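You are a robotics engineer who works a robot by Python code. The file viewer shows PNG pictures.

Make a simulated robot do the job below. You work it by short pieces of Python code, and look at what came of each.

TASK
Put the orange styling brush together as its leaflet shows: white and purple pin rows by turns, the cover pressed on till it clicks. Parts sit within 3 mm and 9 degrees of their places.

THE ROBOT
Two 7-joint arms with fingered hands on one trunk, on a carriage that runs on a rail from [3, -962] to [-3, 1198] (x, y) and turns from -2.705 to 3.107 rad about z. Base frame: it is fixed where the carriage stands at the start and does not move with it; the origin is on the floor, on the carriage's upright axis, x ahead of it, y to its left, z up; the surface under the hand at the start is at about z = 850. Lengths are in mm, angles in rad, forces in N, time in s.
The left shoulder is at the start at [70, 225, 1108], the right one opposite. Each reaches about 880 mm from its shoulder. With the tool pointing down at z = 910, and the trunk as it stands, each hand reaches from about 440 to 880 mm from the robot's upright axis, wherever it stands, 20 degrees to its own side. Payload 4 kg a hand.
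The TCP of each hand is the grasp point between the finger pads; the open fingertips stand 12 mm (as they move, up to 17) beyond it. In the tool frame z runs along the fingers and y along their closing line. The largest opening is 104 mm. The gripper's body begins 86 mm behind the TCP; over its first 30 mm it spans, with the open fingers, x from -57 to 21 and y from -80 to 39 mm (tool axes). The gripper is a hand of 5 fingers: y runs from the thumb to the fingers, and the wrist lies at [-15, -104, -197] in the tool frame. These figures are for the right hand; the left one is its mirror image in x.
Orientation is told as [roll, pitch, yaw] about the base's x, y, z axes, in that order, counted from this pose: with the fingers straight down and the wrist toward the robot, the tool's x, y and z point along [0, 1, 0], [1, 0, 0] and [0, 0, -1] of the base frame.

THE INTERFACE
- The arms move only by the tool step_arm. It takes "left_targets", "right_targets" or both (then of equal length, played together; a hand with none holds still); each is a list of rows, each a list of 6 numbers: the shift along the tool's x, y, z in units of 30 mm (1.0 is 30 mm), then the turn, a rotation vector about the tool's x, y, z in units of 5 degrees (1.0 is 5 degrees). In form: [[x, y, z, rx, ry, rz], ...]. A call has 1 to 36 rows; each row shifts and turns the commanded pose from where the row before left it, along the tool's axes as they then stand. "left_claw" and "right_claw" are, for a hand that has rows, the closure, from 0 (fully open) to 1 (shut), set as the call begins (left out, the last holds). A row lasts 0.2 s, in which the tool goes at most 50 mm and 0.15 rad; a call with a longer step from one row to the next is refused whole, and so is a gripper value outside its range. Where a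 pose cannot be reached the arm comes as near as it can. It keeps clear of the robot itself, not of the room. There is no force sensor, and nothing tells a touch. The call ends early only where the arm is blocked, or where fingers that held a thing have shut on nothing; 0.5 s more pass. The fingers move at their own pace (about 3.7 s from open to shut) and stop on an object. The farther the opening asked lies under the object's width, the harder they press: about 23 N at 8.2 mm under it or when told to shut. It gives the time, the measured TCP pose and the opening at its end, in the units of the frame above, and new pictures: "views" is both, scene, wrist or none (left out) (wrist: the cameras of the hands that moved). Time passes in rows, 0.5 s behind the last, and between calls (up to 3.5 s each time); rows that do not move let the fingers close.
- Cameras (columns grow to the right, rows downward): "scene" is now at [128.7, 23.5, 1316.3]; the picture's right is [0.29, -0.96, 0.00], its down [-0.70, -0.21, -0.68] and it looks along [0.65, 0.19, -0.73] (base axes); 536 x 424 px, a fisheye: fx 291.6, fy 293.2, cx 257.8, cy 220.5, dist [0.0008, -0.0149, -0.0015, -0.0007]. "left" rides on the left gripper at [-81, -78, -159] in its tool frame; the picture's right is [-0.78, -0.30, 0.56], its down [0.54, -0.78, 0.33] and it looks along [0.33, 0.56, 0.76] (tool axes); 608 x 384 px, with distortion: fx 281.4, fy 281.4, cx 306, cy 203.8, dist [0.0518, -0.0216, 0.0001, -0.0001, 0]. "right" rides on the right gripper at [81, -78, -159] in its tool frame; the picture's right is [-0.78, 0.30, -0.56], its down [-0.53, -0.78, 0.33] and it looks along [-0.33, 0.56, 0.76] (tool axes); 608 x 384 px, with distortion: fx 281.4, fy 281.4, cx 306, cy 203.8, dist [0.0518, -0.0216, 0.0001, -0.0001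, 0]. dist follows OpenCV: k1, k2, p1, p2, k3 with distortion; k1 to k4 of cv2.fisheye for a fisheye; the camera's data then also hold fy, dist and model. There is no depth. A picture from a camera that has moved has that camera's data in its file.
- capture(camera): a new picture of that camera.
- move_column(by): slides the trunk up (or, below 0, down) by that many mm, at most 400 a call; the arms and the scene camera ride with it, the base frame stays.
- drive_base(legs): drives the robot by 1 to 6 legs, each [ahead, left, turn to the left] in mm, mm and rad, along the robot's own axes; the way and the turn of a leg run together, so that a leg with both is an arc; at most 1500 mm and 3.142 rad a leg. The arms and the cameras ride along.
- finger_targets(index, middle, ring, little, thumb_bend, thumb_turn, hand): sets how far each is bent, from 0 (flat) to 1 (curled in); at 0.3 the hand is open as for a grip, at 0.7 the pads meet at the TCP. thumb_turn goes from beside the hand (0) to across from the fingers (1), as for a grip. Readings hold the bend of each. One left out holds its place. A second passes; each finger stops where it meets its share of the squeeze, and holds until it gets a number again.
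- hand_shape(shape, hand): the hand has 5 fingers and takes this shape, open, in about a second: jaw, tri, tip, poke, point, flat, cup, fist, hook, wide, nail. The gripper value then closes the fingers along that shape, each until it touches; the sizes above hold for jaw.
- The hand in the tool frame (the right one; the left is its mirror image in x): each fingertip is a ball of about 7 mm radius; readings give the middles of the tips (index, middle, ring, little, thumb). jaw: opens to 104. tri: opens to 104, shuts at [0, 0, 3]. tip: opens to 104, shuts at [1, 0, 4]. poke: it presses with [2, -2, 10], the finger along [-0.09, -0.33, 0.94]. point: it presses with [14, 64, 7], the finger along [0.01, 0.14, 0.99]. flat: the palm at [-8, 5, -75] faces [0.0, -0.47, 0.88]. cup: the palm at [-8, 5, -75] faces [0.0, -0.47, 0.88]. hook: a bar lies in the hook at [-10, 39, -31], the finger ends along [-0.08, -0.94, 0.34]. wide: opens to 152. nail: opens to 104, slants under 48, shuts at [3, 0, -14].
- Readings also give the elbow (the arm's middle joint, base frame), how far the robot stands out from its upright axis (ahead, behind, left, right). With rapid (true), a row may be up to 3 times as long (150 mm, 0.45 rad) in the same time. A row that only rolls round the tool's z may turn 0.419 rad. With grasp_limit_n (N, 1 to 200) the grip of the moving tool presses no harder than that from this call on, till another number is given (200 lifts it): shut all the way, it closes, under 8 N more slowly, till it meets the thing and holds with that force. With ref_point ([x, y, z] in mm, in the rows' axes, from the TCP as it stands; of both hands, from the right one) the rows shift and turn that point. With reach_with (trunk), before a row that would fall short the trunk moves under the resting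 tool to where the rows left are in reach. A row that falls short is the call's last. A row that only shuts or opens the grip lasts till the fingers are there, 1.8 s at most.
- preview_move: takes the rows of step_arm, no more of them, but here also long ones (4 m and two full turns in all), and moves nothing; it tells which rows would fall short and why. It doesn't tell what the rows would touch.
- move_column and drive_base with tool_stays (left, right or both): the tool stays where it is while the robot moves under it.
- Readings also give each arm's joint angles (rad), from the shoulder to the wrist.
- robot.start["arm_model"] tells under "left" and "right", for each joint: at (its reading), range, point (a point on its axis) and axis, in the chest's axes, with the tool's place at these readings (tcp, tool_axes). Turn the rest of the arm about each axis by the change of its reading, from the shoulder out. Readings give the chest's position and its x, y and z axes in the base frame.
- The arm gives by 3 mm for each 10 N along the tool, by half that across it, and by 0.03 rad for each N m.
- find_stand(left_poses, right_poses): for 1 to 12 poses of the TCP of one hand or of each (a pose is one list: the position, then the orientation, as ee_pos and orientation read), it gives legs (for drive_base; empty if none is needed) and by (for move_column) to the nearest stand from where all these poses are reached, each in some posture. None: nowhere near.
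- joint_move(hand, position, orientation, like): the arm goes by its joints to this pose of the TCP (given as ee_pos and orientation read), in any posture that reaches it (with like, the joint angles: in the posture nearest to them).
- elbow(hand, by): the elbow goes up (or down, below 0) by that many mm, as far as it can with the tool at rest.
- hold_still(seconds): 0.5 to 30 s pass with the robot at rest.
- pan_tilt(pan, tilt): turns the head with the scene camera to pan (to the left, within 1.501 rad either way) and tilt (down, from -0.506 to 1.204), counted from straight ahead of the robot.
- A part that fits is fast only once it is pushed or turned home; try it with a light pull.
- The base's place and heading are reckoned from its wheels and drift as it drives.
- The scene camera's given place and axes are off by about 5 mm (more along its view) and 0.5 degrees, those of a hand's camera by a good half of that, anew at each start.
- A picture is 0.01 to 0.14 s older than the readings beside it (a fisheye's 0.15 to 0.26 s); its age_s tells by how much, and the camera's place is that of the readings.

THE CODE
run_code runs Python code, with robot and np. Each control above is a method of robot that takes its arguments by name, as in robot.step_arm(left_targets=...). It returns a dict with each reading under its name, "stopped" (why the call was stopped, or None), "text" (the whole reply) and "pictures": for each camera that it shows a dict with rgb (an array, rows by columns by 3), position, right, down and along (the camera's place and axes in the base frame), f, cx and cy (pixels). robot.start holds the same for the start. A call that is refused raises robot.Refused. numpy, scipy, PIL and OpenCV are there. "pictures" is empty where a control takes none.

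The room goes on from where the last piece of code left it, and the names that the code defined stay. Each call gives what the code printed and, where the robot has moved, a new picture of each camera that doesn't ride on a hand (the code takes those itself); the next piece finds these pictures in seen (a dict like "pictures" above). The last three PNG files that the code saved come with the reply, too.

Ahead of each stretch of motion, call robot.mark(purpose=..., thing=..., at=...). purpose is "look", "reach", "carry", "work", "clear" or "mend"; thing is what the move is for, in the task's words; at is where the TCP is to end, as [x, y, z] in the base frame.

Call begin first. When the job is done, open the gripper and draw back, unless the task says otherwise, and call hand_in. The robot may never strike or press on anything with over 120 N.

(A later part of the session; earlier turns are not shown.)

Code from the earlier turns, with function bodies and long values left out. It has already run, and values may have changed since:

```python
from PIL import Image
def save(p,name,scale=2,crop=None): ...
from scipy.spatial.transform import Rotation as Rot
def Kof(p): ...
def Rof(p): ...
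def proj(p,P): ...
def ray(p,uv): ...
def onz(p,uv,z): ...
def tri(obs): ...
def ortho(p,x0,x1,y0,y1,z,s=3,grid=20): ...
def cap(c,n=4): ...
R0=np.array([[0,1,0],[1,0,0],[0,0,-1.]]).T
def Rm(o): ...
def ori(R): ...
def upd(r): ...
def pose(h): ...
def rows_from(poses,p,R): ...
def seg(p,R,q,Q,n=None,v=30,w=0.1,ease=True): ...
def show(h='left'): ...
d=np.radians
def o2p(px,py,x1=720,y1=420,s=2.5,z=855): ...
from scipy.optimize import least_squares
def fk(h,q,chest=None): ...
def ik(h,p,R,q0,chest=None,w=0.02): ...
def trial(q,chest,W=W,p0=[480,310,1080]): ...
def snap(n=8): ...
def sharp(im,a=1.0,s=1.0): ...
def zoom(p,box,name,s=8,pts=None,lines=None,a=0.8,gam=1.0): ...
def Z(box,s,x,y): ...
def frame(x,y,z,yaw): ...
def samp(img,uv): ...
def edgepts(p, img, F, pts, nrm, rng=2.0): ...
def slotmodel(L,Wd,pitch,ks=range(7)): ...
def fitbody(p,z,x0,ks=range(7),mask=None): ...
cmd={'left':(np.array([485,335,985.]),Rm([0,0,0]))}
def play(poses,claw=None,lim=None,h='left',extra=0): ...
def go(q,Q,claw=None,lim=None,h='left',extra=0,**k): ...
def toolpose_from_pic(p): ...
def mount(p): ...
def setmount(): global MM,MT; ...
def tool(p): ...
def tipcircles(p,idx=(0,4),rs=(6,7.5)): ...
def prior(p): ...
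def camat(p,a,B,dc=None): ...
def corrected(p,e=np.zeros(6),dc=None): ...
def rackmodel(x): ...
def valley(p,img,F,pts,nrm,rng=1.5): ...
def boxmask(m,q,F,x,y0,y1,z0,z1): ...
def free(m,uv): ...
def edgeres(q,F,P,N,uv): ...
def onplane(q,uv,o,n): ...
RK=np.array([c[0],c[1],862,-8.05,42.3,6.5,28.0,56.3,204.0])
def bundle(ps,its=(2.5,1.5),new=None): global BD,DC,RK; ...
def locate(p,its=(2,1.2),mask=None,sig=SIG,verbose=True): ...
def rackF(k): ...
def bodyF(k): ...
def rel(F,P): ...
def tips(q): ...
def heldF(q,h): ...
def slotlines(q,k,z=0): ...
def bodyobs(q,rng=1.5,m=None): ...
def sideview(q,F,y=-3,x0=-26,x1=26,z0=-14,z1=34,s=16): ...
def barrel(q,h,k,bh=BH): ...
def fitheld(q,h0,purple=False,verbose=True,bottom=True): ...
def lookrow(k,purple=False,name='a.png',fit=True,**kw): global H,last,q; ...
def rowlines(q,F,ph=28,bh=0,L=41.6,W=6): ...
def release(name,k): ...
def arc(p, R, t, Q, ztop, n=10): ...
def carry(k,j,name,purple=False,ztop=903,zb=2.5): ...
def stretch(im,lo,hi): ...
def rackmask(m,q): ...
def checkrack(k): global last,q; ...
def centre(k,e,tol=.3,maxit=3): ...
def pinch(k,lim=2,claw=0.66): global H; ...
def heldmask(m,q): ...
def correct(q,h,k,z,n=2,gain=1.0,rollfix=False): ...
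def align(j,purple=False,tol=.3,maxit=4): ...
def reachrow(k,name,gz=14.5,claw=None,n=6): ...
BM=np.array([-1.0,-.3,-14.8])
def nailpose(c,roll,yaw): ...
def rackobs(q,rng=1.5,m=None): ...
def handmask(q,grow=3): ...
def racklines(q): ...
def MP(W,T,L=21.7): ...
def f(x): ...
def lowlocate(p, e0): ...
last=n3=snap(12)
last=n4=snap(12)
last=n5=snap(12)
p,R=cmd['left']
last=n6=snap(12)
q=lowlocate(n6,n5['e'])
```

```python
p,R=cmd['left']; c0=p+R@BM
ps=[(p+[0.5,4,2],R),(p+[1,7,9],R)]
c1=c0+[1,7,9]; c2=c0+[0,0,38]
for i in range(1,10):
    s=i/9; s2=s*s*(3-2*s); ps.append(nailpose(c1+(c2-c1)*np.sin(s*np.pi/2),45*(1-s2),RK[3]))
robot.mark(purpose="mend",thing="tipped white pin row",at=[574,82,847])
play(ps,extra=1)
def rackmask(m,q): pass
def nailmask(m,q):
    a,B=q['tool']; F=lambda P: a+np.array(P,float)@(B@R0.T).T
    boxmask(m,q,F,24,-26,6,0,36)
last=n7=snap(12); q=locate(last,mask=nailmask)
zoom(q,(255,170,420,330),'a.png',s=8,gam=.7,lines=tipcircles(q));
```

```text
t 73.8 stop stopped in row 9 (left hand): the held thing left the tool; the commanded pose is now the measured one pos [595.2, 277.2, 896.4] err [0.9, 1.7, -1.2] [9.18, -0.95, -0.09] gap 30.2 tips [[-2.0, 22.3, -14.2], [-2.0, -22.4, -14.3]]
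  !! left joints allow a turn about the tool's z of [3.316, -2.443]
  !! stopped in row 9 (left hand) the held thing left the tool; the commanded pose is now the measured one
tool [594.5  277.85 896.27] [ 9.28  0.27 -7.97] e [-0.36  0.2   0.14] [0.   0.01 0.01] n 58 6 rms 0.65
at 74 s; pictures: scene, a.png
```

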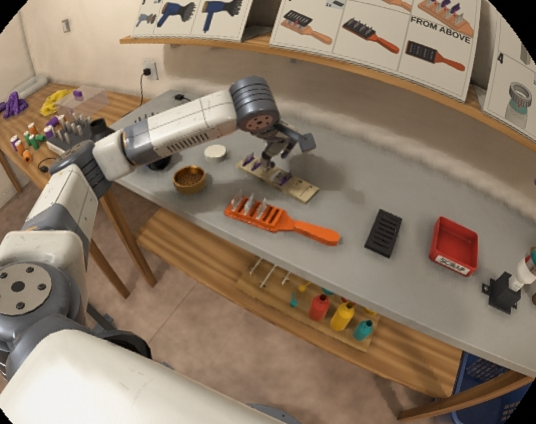

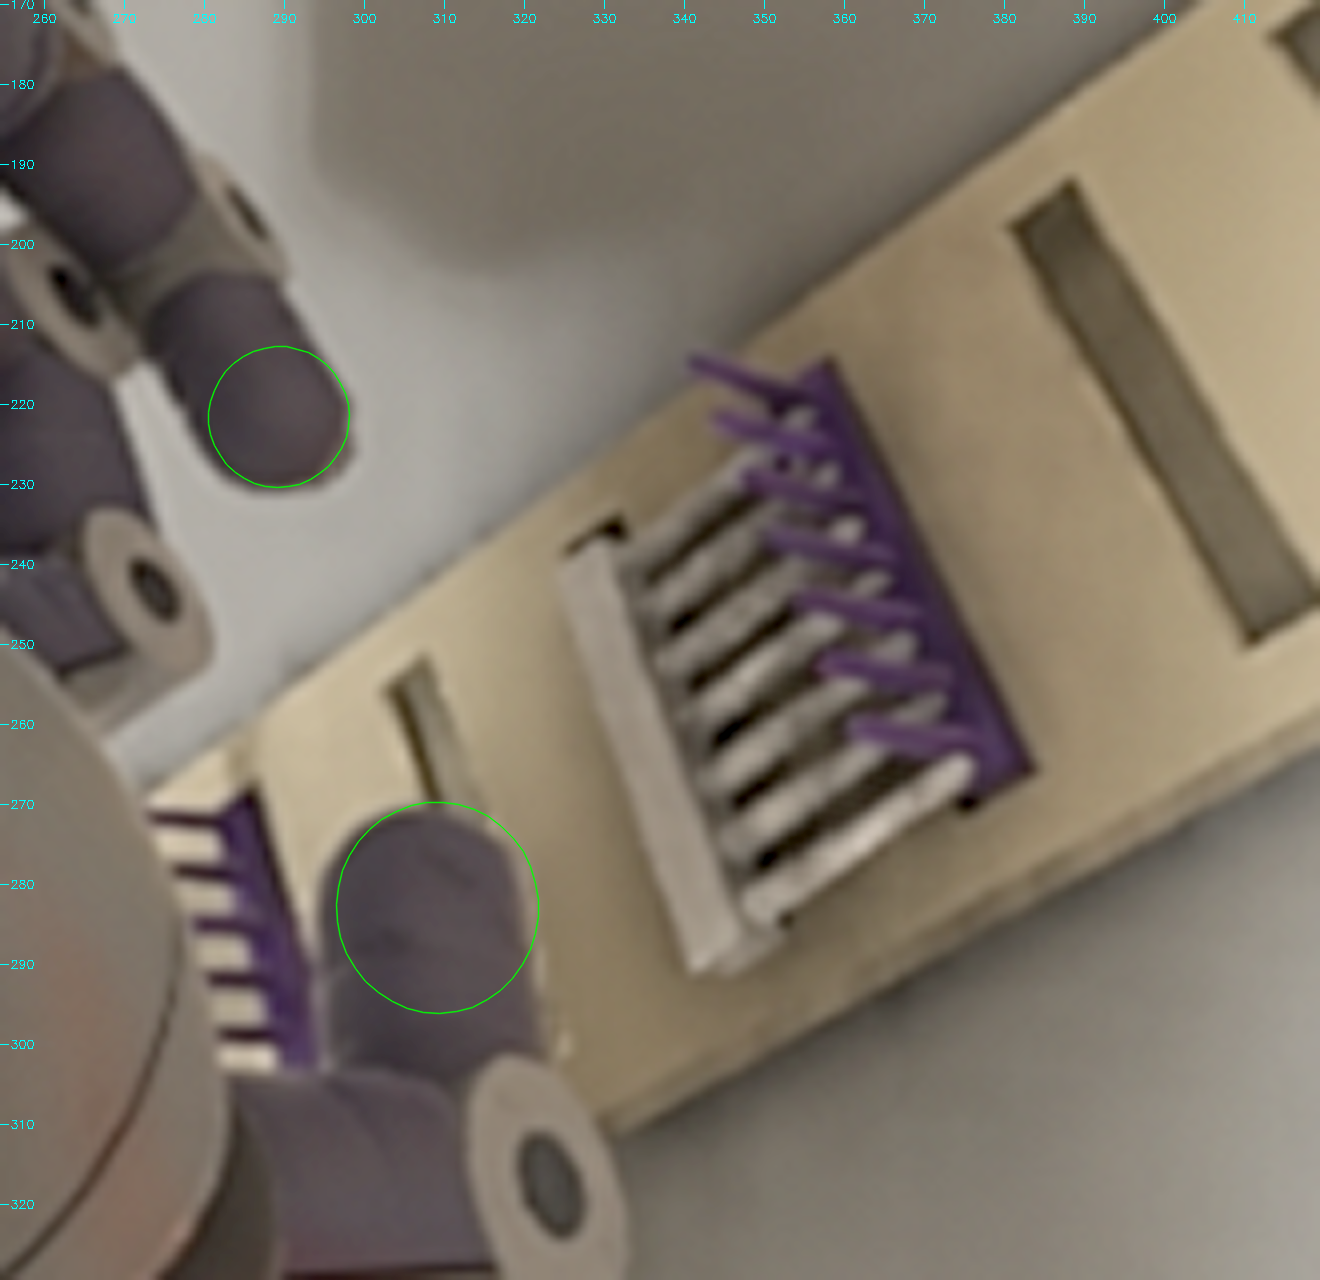

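```python
def rackmask(m,q): boxmask(m,q,rackF(3),30,-32,6,0,7)
last=n8=snap(16); q=locate(last,mask=rackmask)
cmd['left']=(q['tool'][0]+[.5,0,0],q['tool'][1])
zoom(q,(315,205,395,300),'a.png',s=13,gam=.7);
s4=cap('scene',12); zoom(s4,(250,150,310,200),'b.png',s=16,gam=.8);
zoom(q,(270,100,500,330),'c.png',s=5,gam=.7,pts=last['ro'][0][last['ro'][1]],lines=racklines(q));
```

```text
tool [594.42 277.87 896.35] [ 9.28  0.27 -7.96] e [-0.43  0.22  0.21] [-0.    0.01  0.02] n 65 6 rms 0.63
at 74 s; pictures: a.png, b.png, c.png
```

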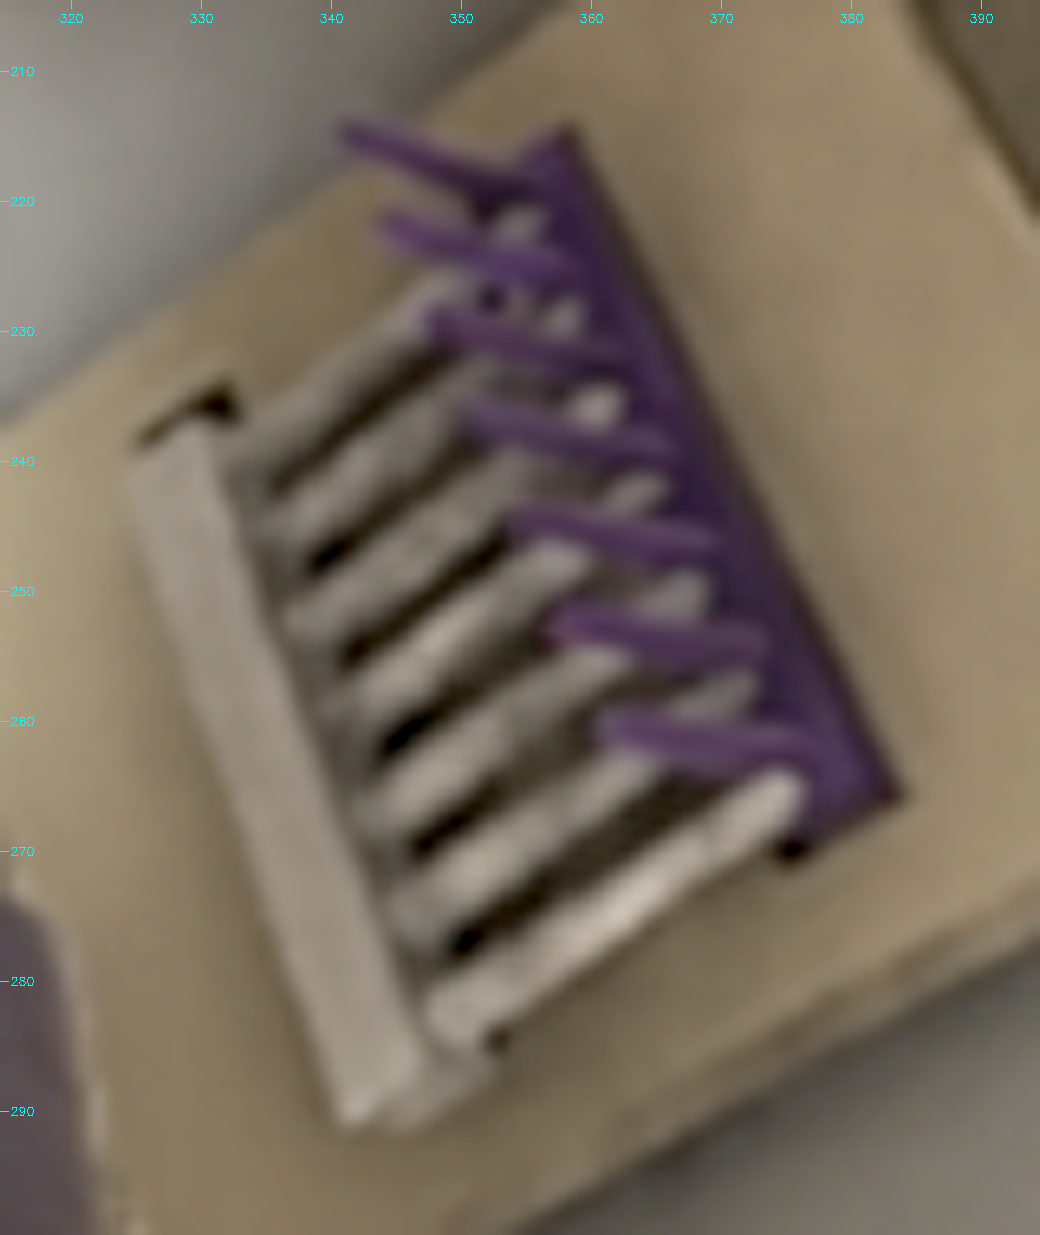

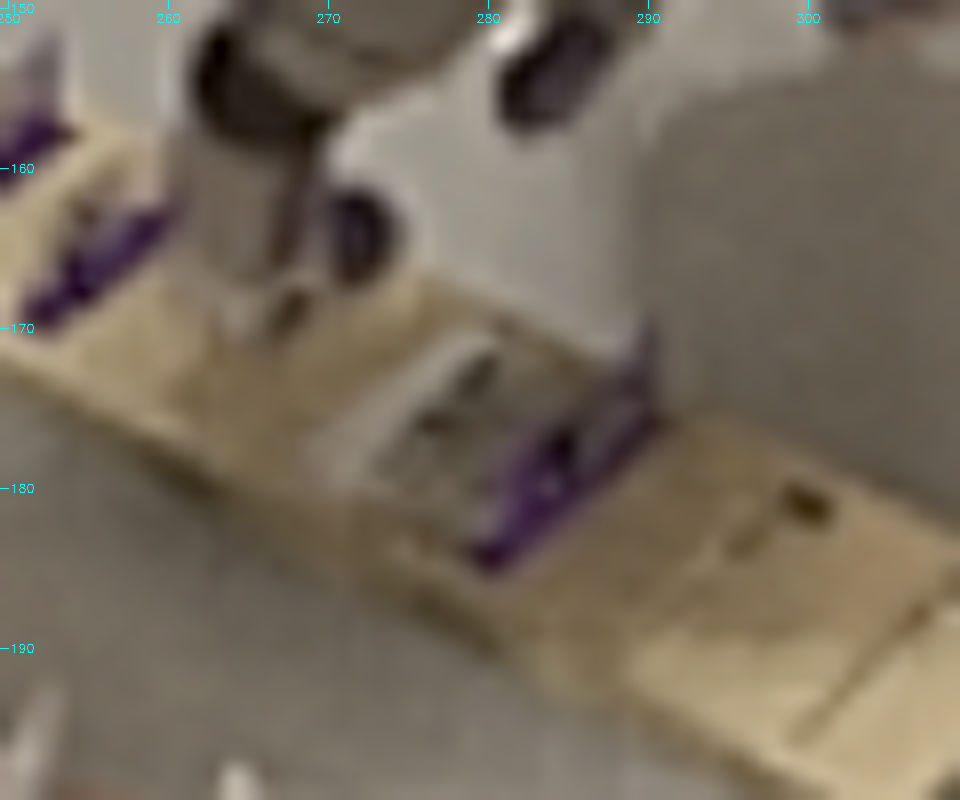

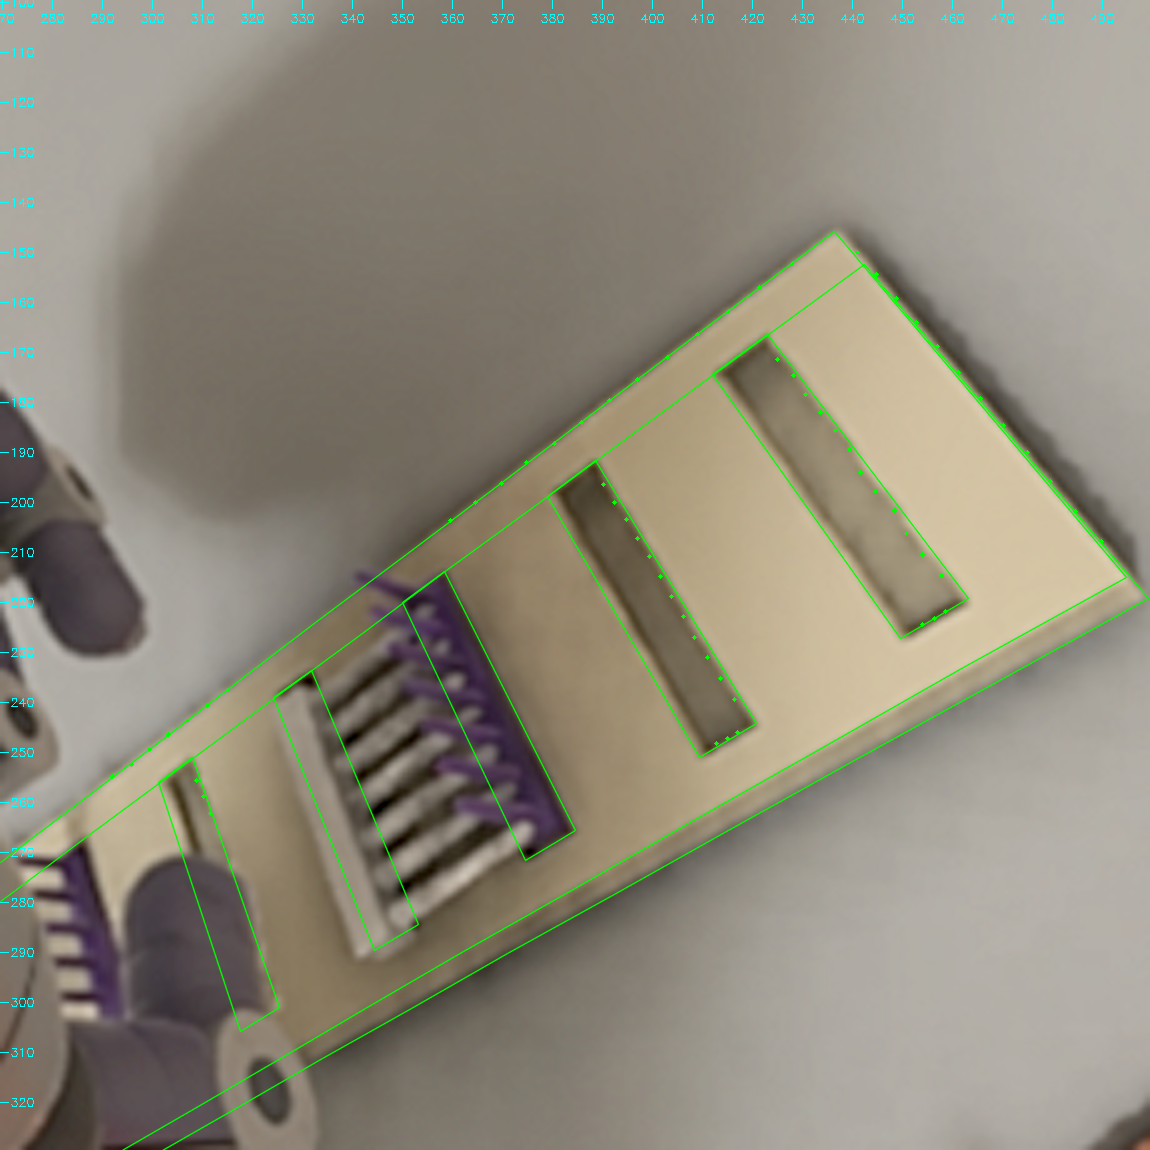

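```python
bx=(315,205); Fk=rackF(3)
pts={'nearTL':(342,1130),'nearTR':(422,1075),'nearBR':(497,1078),'nearBL':(405,1130),'farTL':(126,474),'farTR':(204,420),'pin0 base':(452,1015),'pin0 tip':(777,795),'pin6 base':(245,447),'pin6 tip':(522,222),'pin4tip':(600,405)}
for k,v in pts.items(): print(k,[rel(Fk,onz(q,[Z(bx,13,*v)],RK[2]+z))[0].round(1).tolist() for z in ((0,) if 'B' in k else (4,6) if 'T' in k else (1.5,3,4.5))])
loc={'nearTL':(-21,3,3),'nearTR':(-21,-3,3),'nearBR':(-21,-3,-3),'nearBL':(-21,3,-3),'farTL':(21,3,3),'farTR':(21,-3,3),'pin0 base':(-18,-3.3,0),'pin0 tip':(-18,-27.7,0),'pin6 base':(18,-3.3,0),'pin6 tip':(18,-27.7,0),'pin4tip':(6,-27.7,0)}
A=np.array([loc[k] for k in pts],float); U=np.array([Z(bx,13,*pts[k]) for k in pts])
def f(x):
    P=Rot.from_rotvec(d(x[3:])).apply(A)+x[:3]; return np.r_[(proj(q,Fk(P))-U).ravel(),min(P[2,2],P[3,2])*5,(P[7,2]-3.3)*1,(P[9,2]-3.3)*1]
s=least_squares(f,[-3,2,3,0,0,0]); print(s.x.round(2),s.fun.round(1)); print((Rot.from_rotvec(d(s.x[3:])).apply(A)+s.x[:3]).round(1))
print('purple tips',rel(rackF(4),onz(q,[Z(bx,13,352,133),Z(bx,13,615,725)],RK[2]+19)).round(1))
```

```text
nearTL [[-22.8, 5.1, 4.0], [-23.4, 3.8, 6.0]]
nearTR [[-22.5, -1.0, 4.0], [-23.1, -2.2, 6.0]]
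nearBR [[-23.4, -3.0, 0.0]]
nearBL [[-23.3, 3.8, 0.0]]
farTL [[18.1, 2.5, 4.0], [17.0, 1.3, 6.0]]
farTR [[17.9, -4.1, 4.0], [16.8, -5.3, 6.0]]
pin0 base [[-19.7, -2.8, 1.5], [-20.2, -3.6, 3.0], [-20.7, -4.5, 4.5]]
pin0 tip [[-18.7, -26.2, 1.5], [-19.2, -26.8, 3.0], [-19.7, -27.5, 4.5]]
pin6 base [[16.1, -4.6, 1.5], [15.3, -5.4, 3.0], [14.5, -6.3, 4.5]]
pin6 tip [[17.4, -27.4, 1.5], [16.6, -28.1, 3.0], [15.8, -28.8, 4.5]]
pin4tip [[5.2, -26.8, 1.5], [4.5, -27.5, 3.0], [3.8, -28.2, 4.5]]
[-2.19 -0.13  1.87 -4.02  3.58 -0.21] [ 0.4 -1.   0.2 -0.6 -0.2 -0.3  1.  -0.6 -0.3 -0.5 -1.2 -0.4 -0.6  0.1
  0.2  0.5 -0.4  1.2  0.4  1.2  0.4  0.5 -0.1  1.6 -0.6]
[[-23.    3.2   6. ]
 [-23.   -2.8   6.4]
 [-23.3  -3.2   0.4]
 [-23.3   2.8  -0. ]
 [ 19.    3.    3.3]
 [ 18.9  -3.    3.8]
 [-20.2  -3.3   3.2]
 [-20.2 -27.7   4.9]
 [ 15.8  -3.5   1. ]
 [ 15.7 -27.9   2.7]
 [  3.8 -27.8   3.4]]
purple tips [[ 18.5  -0.4  19. ]
 [-17.5   0.1  19. ]]
at 74 s; pictures: none, as the robot has not moved
```

```python
BM=np.array([0,-1.2,3.65])
t,Q=nailpose(rackF(3)([-2.2,-2.0,10.5])[0],45,RK[3])
robot.mark(purpose="mend",thing="tipped white pin row",at=t.round(1).tolist())
upd(robot.hand_shape(shape='tip',hand='left'))
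p,R=cmd['left']; c0=p+R@BM; c1=rackF(3)([-2.2,-2.0,28])[0]; ps=[]
for i in range(1,10):
    s=i/9; s=s*s*(3-2*s); ps.append(nailpose(c0+(c1-c0)*s,9.3+35.7*s,RK[3]))
ps+=seg(ps[-1][0],Q,t,Q,n=3)
play(ps,claw=0.5,extra=1)
last=t1=snap(12); q=lowlocate(t1,np.array([0,.5,1,0,0,0]))
Image.fromarray(np.hstack([zoom(q,(270,180,360,330),None,s=8,gam=.6),zoom(q,(270,180,360,330),None,s=8,gam=.6,lines=tipcircles(q)+racklines(q)[:4])])).save('a.png')
```

```text
t 77.6 stop None pos [594.0, 273.1, 874.6] err [0.6, -0.6, -0.3] [-0.19, 0.03, -0.06] gap 52.5 tips [[0.1, 33.0, 4.1], [-0.1, -34.3, 3.5]]
  !! left joints allow a turn about the tool's z of [3.316, -0.524]
e [-0.34 -0.64 -0.14] [-0.02  0.01  0.09] 65 0.89 tips [[31.6, -2.4, 9.8], [-35.7, -3.0, 10.2]]
at 78 s; pictures: scene, a.png
```

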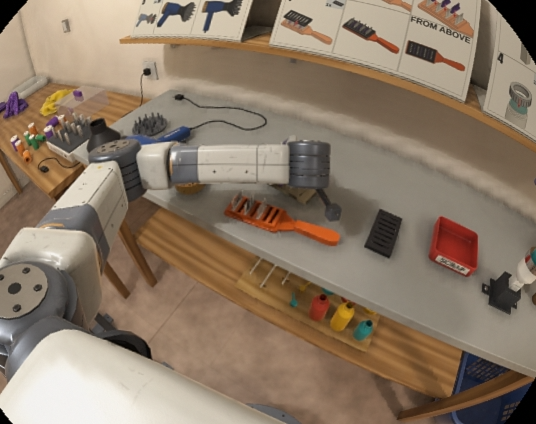

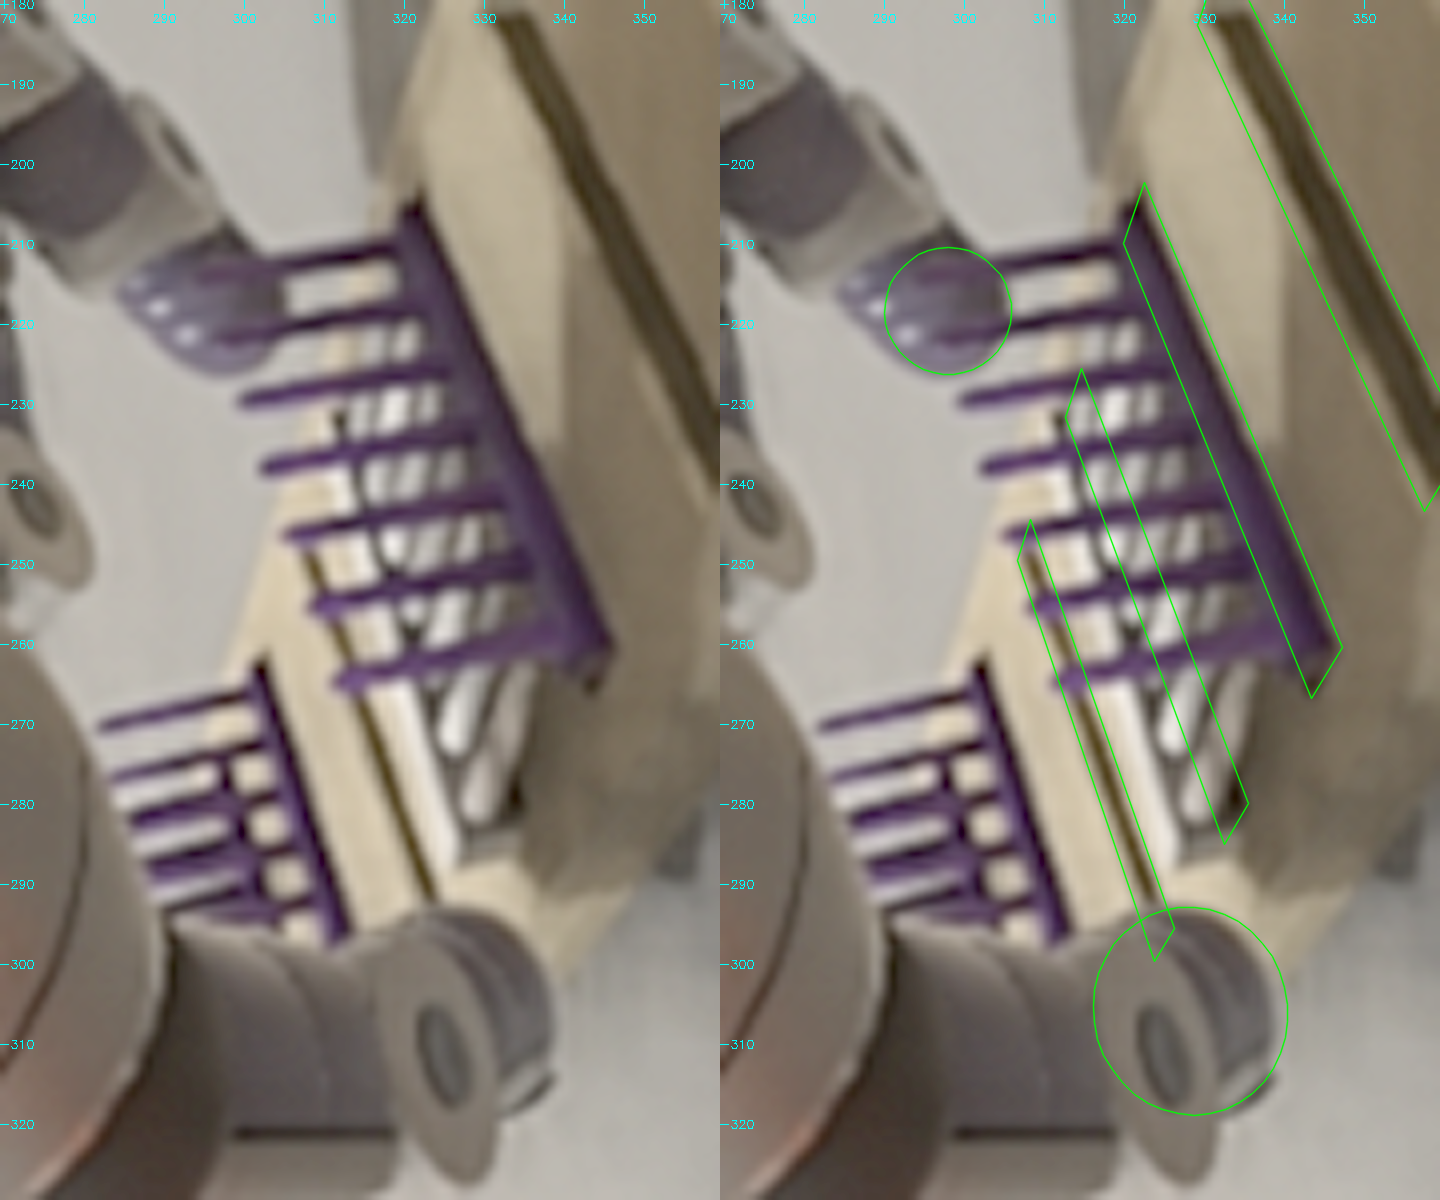

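```python
go(cmd['left'][0]+[0,1.0,-3.6],cmd['left'][1],n=2,extra=1)
last=t2=snap(12); q=lowlocate(t2,t1['e']); T=rel(rackF(3),tips(q)).mean(0)
assert T[2]<7.0 and -3<T[1]<-.3, T
play([],claw=0.66,lim=1.5,extra=1)
last=t3=snap(12); q=lowlocate(t3,t2['e'])
Image.fromarray(np.hstack([zoom(t2,(270,180,360,330),None,s=8,gam=.6),zoom(q,(270,180,360,330),None,s=8,gam=.6)])).save('a.png')
```

```text
t 78.4 stop None pos [593.6, 274.3, 871.0] err [0.2, -0.4, -0.3] [-0.2, -0.03, -0.06] gap 52.5 tips [[0.1, 33.0, 4.1], [-0.1, -34.3, 3.5]]
  !! left joints allow a turn about the tool's z of [3.316, -0.524]
e [-0.57 -0.32  1.02] [-0.01  0.    0.05] 61 0.9 tips [[31.9, -0.8, 7.4], [-35.4, -1.4, 7.7]]
Traceback (most recent call last):
  File "code66", line 4, in <module>
    assert T[2]<7.0 and -3<T[1]<-.3, T
           ^^^^^^^^^^^^^^^^^^^^^^^^
AssertionError: [-1.7831705  -1.06075675  7.53934005]
at 78 s; pictures: scene
```

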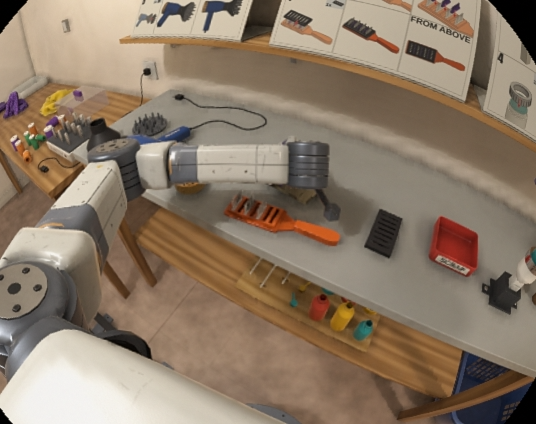

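```python
go(cmd['left'][0]+[-.6,-.2,-1.5],cmd['left'][1],n=2,extra=1)
last=t2=snap(12); q=lowlocate(t2,t1['e']); T=rel(rackF(3),tips(q)).mean(0)
assert T[2]<7.0 and -3<T[1]<-.2, T
play([],claw=0.66,lim=1.5,extra=1)
last=t3=snap(12); q=lowlocate(t3,t2['e'])
Image.fromarray(np.hstack([zoom(t2,(270,180,360,330),None,s=8,gam=.6),zoom(q,(270,180,360,330),None,s=8,gam=.6)])).save('a.png')
```

```text
t 79.1 stop None pos [591.5, 274.2, 869.3] err [-1.3, -0.3, -0.5] [-0.2, -0.03, -0.06] gap 52.5 tips [[0.1, 33.0, 4.1], [-0.1, -34.3, 3.5]]
  !! left joints allow a turn about the tool's z of [3.316, -0.524]
e [ 0.28 -0.    0.57] [-0.02  0.05  0.1 ] 62 0.84 tips [[31.1, -1.1, 5.7], [-36.2, -1.7, 6.0]]
t 80.3 stop None pos [591.6, 274.0, 869.4] err [-1.2, -0.5, -0.4] [-0.2, -0.03, -0.06] gap 40.8 tips [[0.1, 27.3, 4.3], [0.0, -28.1, 2.6]]
  !! left joints allow a turn about the tool's z of [3.316, -0.524]
e [1.41 0.13 0.62] [-0.02  0.03  0.04] 64 0.87 tips [[26.6, -0.8, 5.7], [-28.8, -2.1, 6.9]]
at 80 s; pictures: scene, a.png
```

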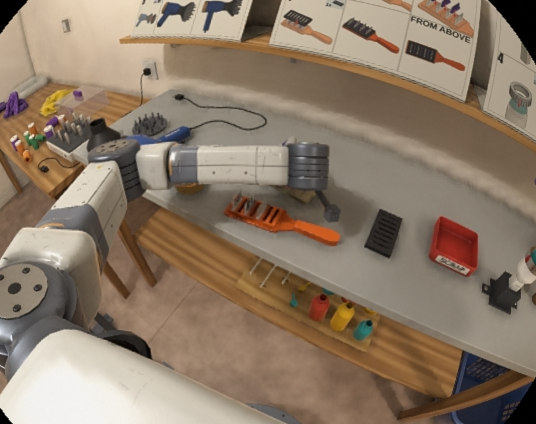

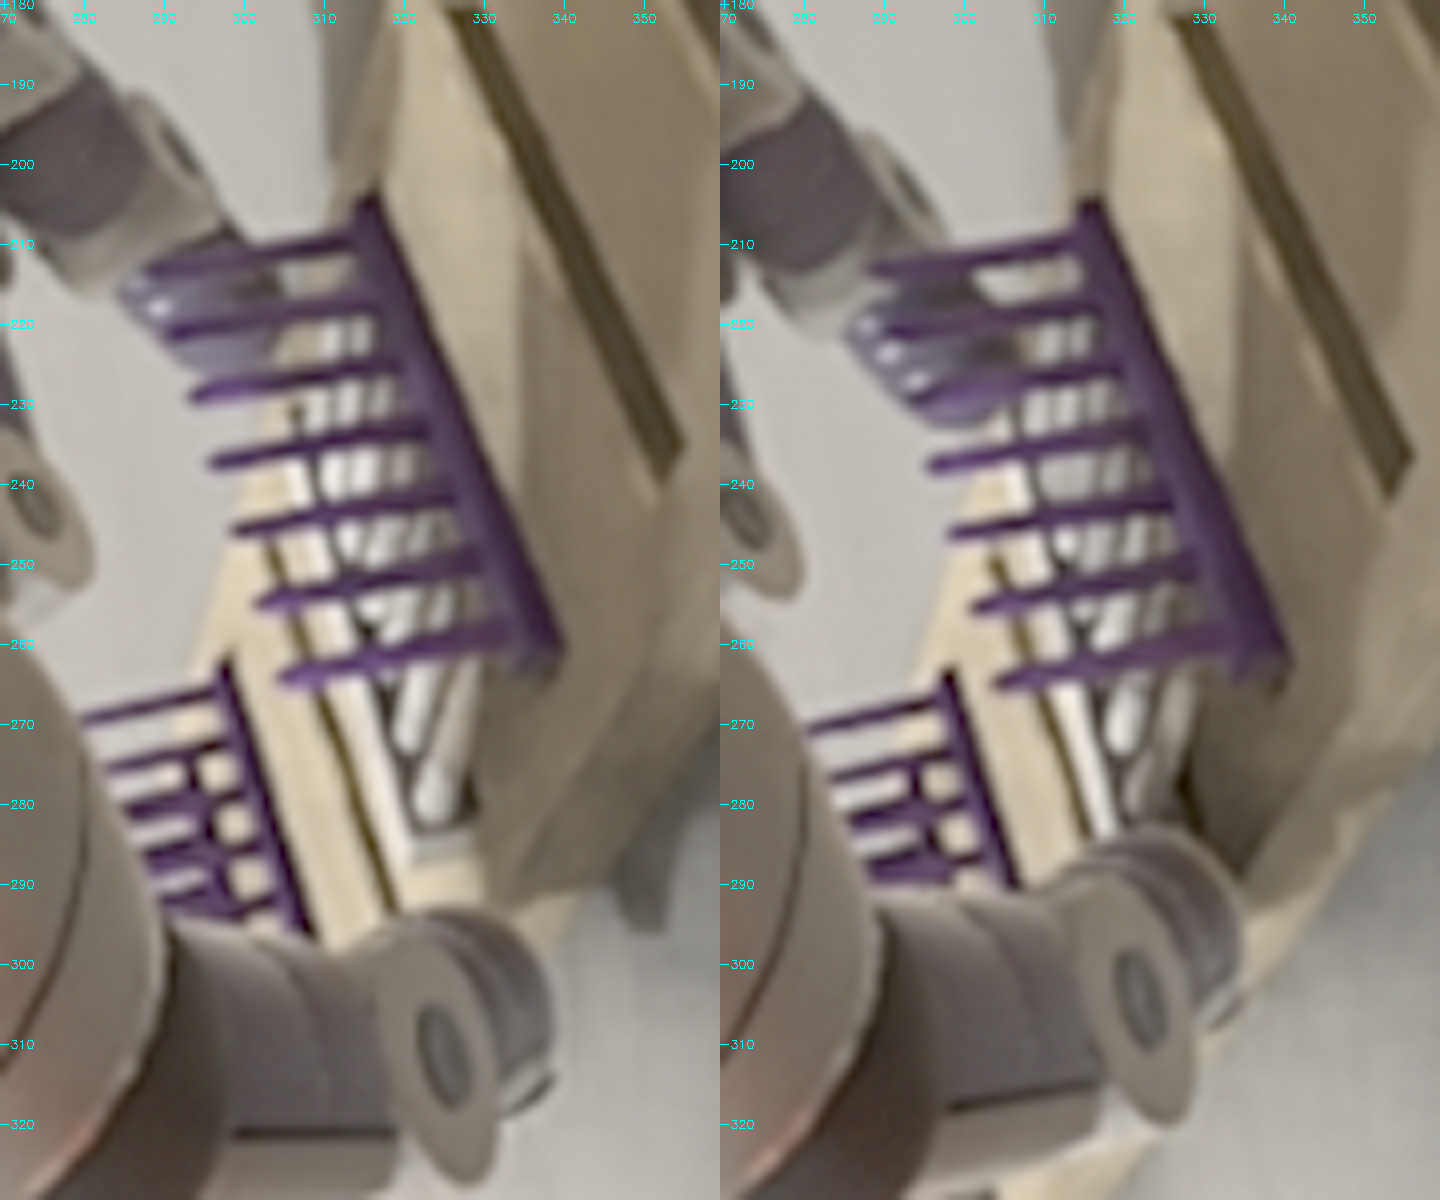

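```python
Rk=Rot.from_euler('z',RK[3],degrees=True)
p,R=cmd['left']
play([(p+Rk.apply(v),R) for v in ([0,.3,2.5],[0,2,4.2],[-1,6.5,4.2],[-1.5,10,4.2])])
seq=[robot.capture(camera='left')['pictures']['left'] for i in range(2)]
last=t4=snap(8); q=lowlocate(t4,t3['e'])
Image.fromarray(np.hstack([zoom(x,(280,200,350,320),None,s=7,gam=.6) for x in (t3,seq[0],t4)])).save('a.png')
```

```text
t 81.6 stop None pos [593.8, 285.2, 875.2] err [1.1, 0.5, 1.2] [-0.31, -0.01, -0.06] gap 36.5 tips [[-0.3, 24.8, 4.3], [-0.2, -26.6, 3.2]]
  !! left joints allow a turn about the tool's z of [3.491, -0.524]
e [ 1.27 -0.28  0.16] [ 0.07  0.05 -0.  ] 64 0.89 tips [[23.3, 8.8, 10.0], [-28.1, 8.1, 10.8]]
at 82 s; pictures: scene, a.png
```

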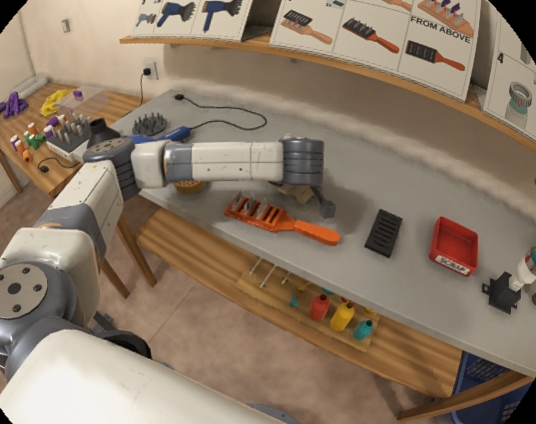

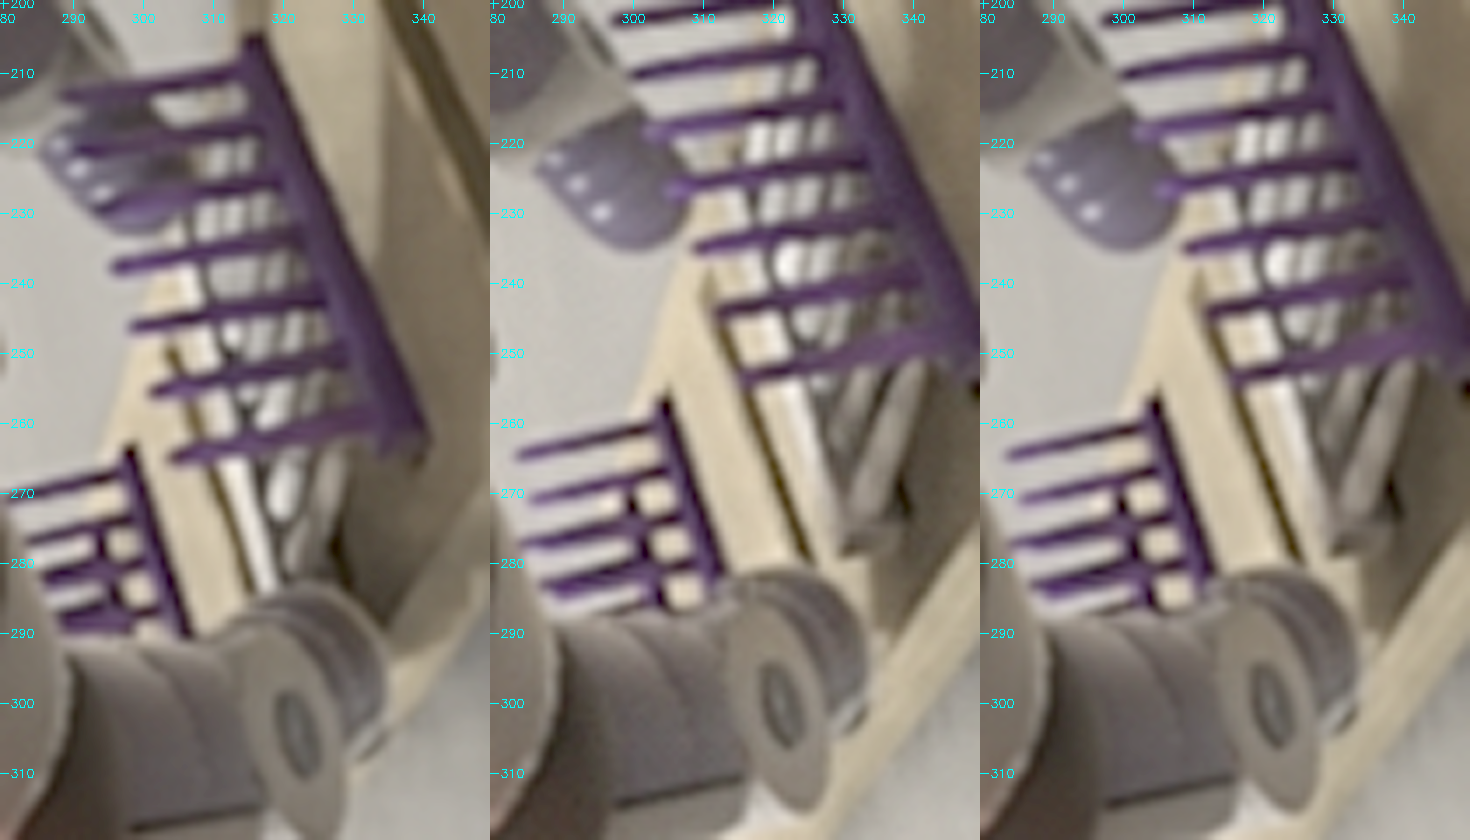

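```python
last=t4=snap(20); q=lowlocate(t4,t3['e'])
def flatlines(q,x):
    G=lambda P: Fk(Rot.from_rotvec(d(x[3:])).apply(np.array(P,float))+x[:3])
    L=[proj(q,G([[a,-3,0],[a,-27.7,0]])) for a in range(-18,19,6)]
    for sx in (-21,21): L.append(proj(q,G([[sx,a*3,b*3] for a,b in[(1,1),(1,-1),(-1,-1),(-1,1),(1,1)]])))
    L+= [proj(q,G([[-21,a,3],[21,a,3]])) for a in (-3,3)]
    return L
XF=s.x.copy() if len(s.x)==6 else None
XF=np.array([-2.19,-0.13,1.87,-4.02,3.58,-0.21])
qa_=corrected(t1,t1['e'])
Image.fromarray(np.hstack([zoom(qa_,(300,200,355,295),None,s=12,gam=.7,lines=flatlines(qa_,XF)),zoom(q,(300,195,355,290),None,s=12,gam=.7,lines=flatlines(q,XF))])).save('a.png')
zoom(q,(300,195,360,290),'b.png',s=12,gam=.8);
s4=cap('scene',12); zoom(s4,(240,130,330,210),'c.png',s=10,gam=.8);
```

```text
e [ 1.22 -0.29  0.16] [0.05 0.06 0.02] 63 0.92 tips [[23.3, 8.8, 10.0], [-28.1, 8.1, 10.8]]
Traceback (most recent call last):
  File "code69", line 9, in <module>
    XF=s.x.copy() if len(s.x)==6 else None
                         ^^^
AttributeError: 'float' object has no attribute 'x'
at 82 s; pictures: none, as the robot has not moved
```

```python
XF=np.array([-2.19,-0.13,1.87,-4.02,3.58,-0.21])
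qa_=corrected(t1,t1['e'])
Image.fromarray(np.hstack([zoom(qa_,(300,200,355,295),None,s=12,gam=.7,lines=flatlines(qa_,XF)),zoom(q,(300,195,355,290),None,s=12,gam=.7,lines=flatlines(q,XF))])).save('a.png')
zoom(q,(300,195,360,290),'b.png',s=12,gam=.8);
s4=cap('scene',12); zoom(s4,(240,130,330,210),'c.png',s=10,gam=.8);
```

```text
at 82 s; pictures: a.png, b.png, c.png
```

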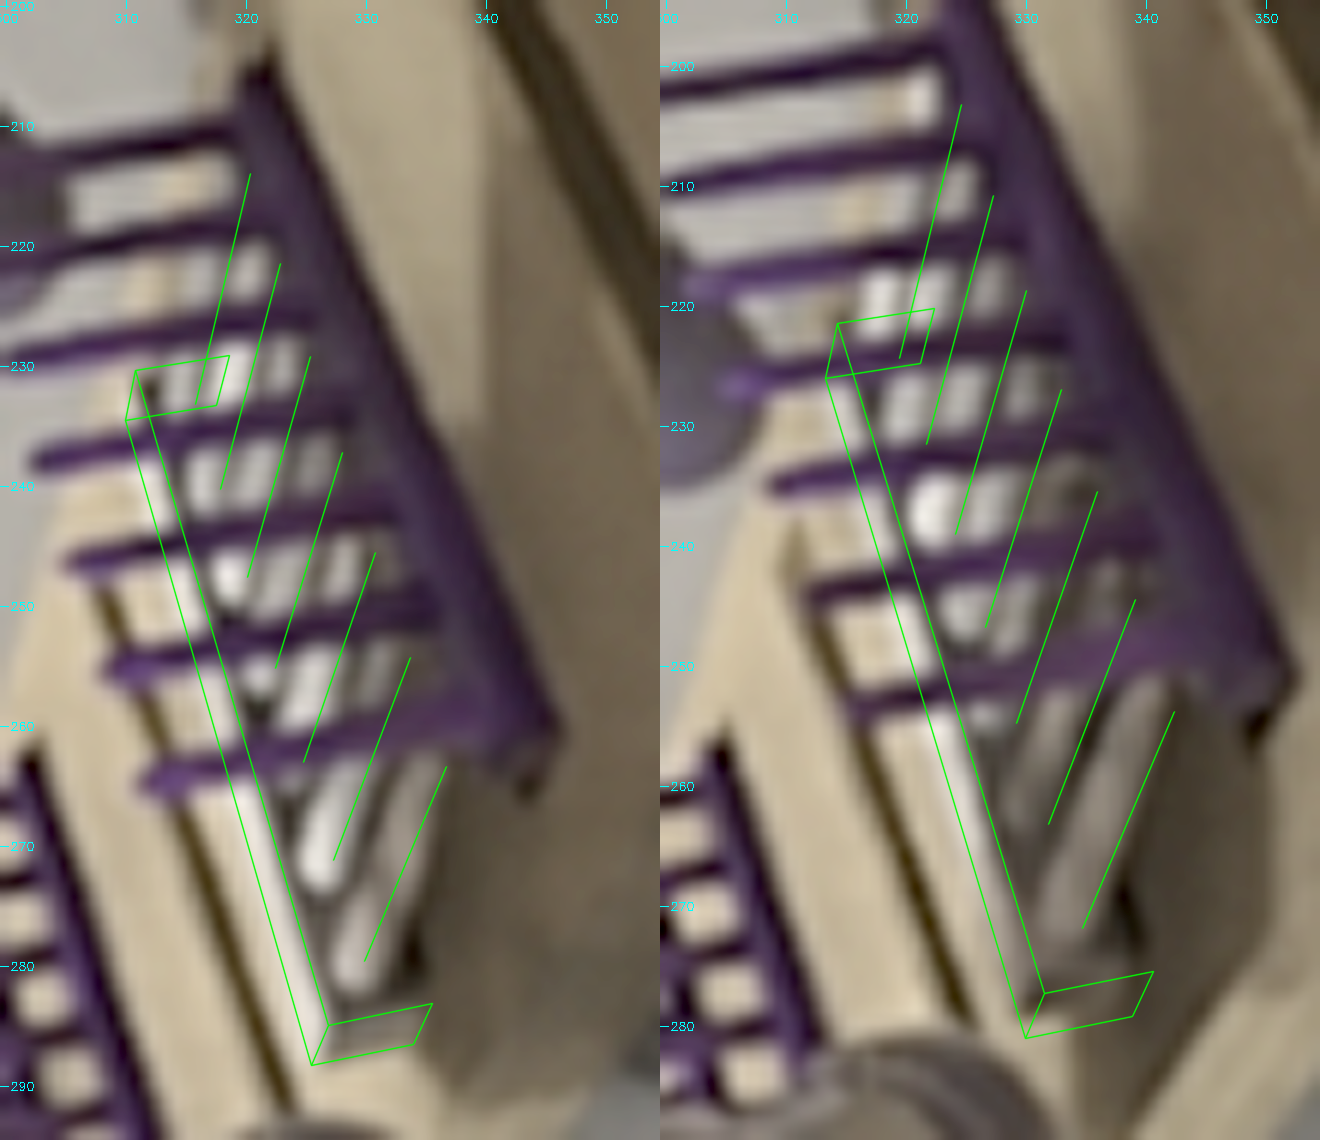

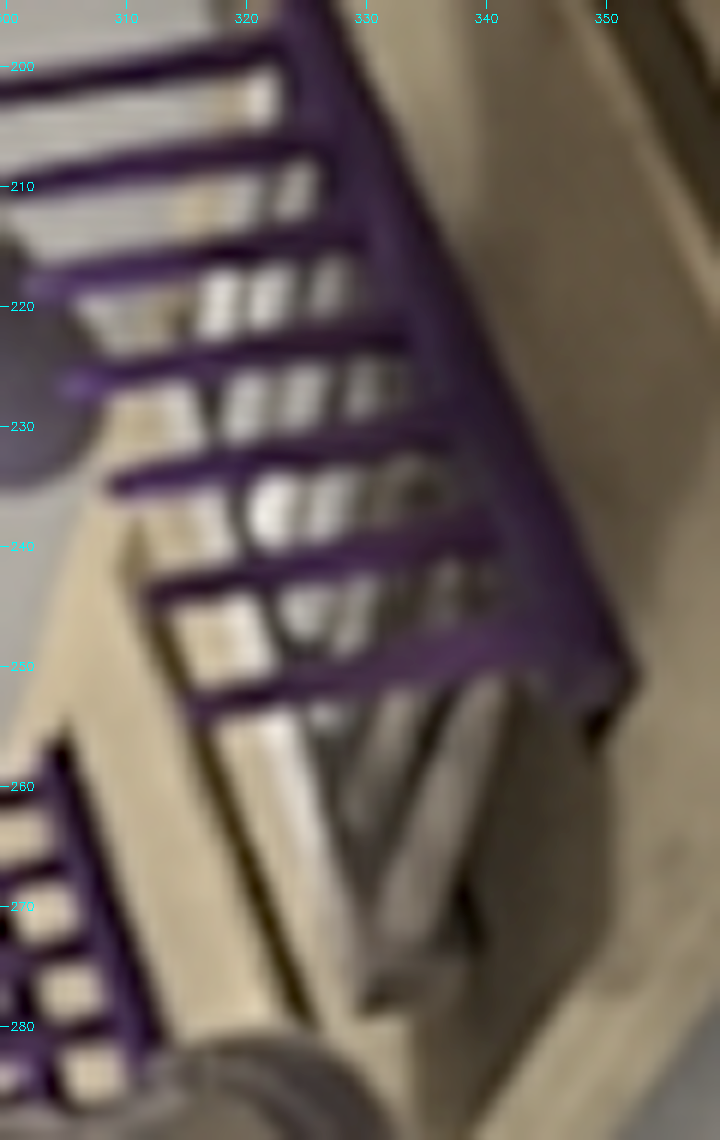

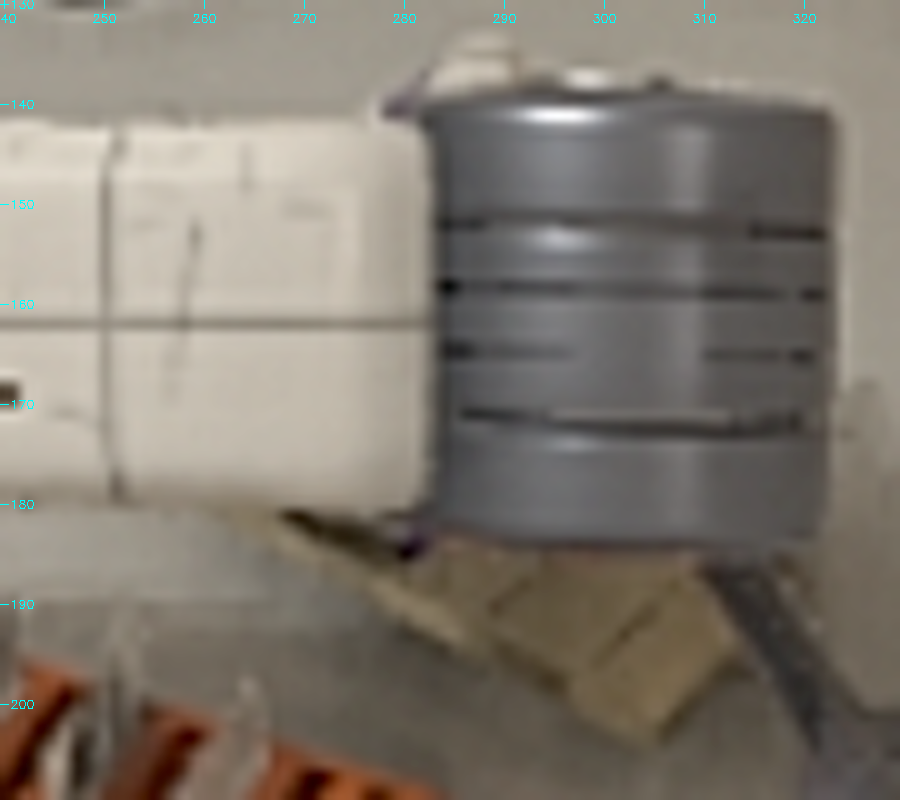

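```python
T=rel(rackF(3),tips(q)).mean(0); p,R=cmd['left']; t=p+Rk.apply(np.array([-3.0,-0.8,6.2])-T)
play([(p,R),(p,R),(p+(t-p)*[.5,.5,0],R),(p+(t-p)*[1,1,.4],R),(t,R)],claw=0.52,lim=4,extra=1)
last=t5=snap(12); q=lowlocate(t5,t4['e']); T=rel(rackF(3),tips(q)).mean(0)
if not(T[2]<6.6 and -2.3<T[1]<.5):
    go(cmd['left'][0]+Rk.apply([0,-.8-T[1],6.0-T[2]]),R,n=2,extra=1); last=t5=snap(12); q=lowlocate(t5,t4['e'])
play([],claw=0.68,lim=4,extra=1)
last=t6=snap(12); q=lowlocate(t6,t5['e'])
Image.fromarray(np.hstack([zoom(x,(280,200,350,320),None,s=7,gam=.6) for x in (t3,t5,t6)])).save('a.png')
```

```text
t 83.5 stop None pos [591.6, 276.4, 870.4] err [0.7, 0.8, 0.6] [-0.2, -0.03, -0.06] gap 49.9 tips [[0.0, 31.9, 3.5], [0.1, -33.0, 2.8]]
  !! left joints allow a turn about the tool's z of [3.491, -0.524]
e [ 0.43 -0.82  1.23] [-0.02  0.02  0.08] 65 0.82 tips [[28.9, -1.1, 6.9], [-36.0, -1.6, 7.4]]
t 84.2 stop None pos [591.9, 275.6, 870.1] err [0.9, -0.5, 1.5] [-0.2, -0.03, -0.06] gap 49.9 tips [[0.0, 31.9, 3.5], [0.1, -33.0, 2.8]]
  !! left joints allow a turn about the tool's z of [3.491, -0.524]
e [ 1.1  -0.19  0.51] [ 0.03  0.01 -0.  ] 61 0.77 tips [[29.9, -0.2, 5.7], [-35.0, -0.6, 6.3]]
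t 85.6 stop None pos [592.0, 275.5, 870.2] err [1.0, -0.6, 1.6] [-0.2, -0.03, -0.06] gap 39.3 tips [[0.3, 27.3, 3.6], [-0.1, -26.5, 3.6]]
  !! left joints allow a turn about the tool's z of [3.491, -0.524]
e [ 1.91 -0.07  0.64] [0.   0.06 0.03] 64 0.89 tips [[26.1, 0.3, 6.1], [-27.7, 0.0, 5.8]]
at 86 s; pictures: scene, a.png
```

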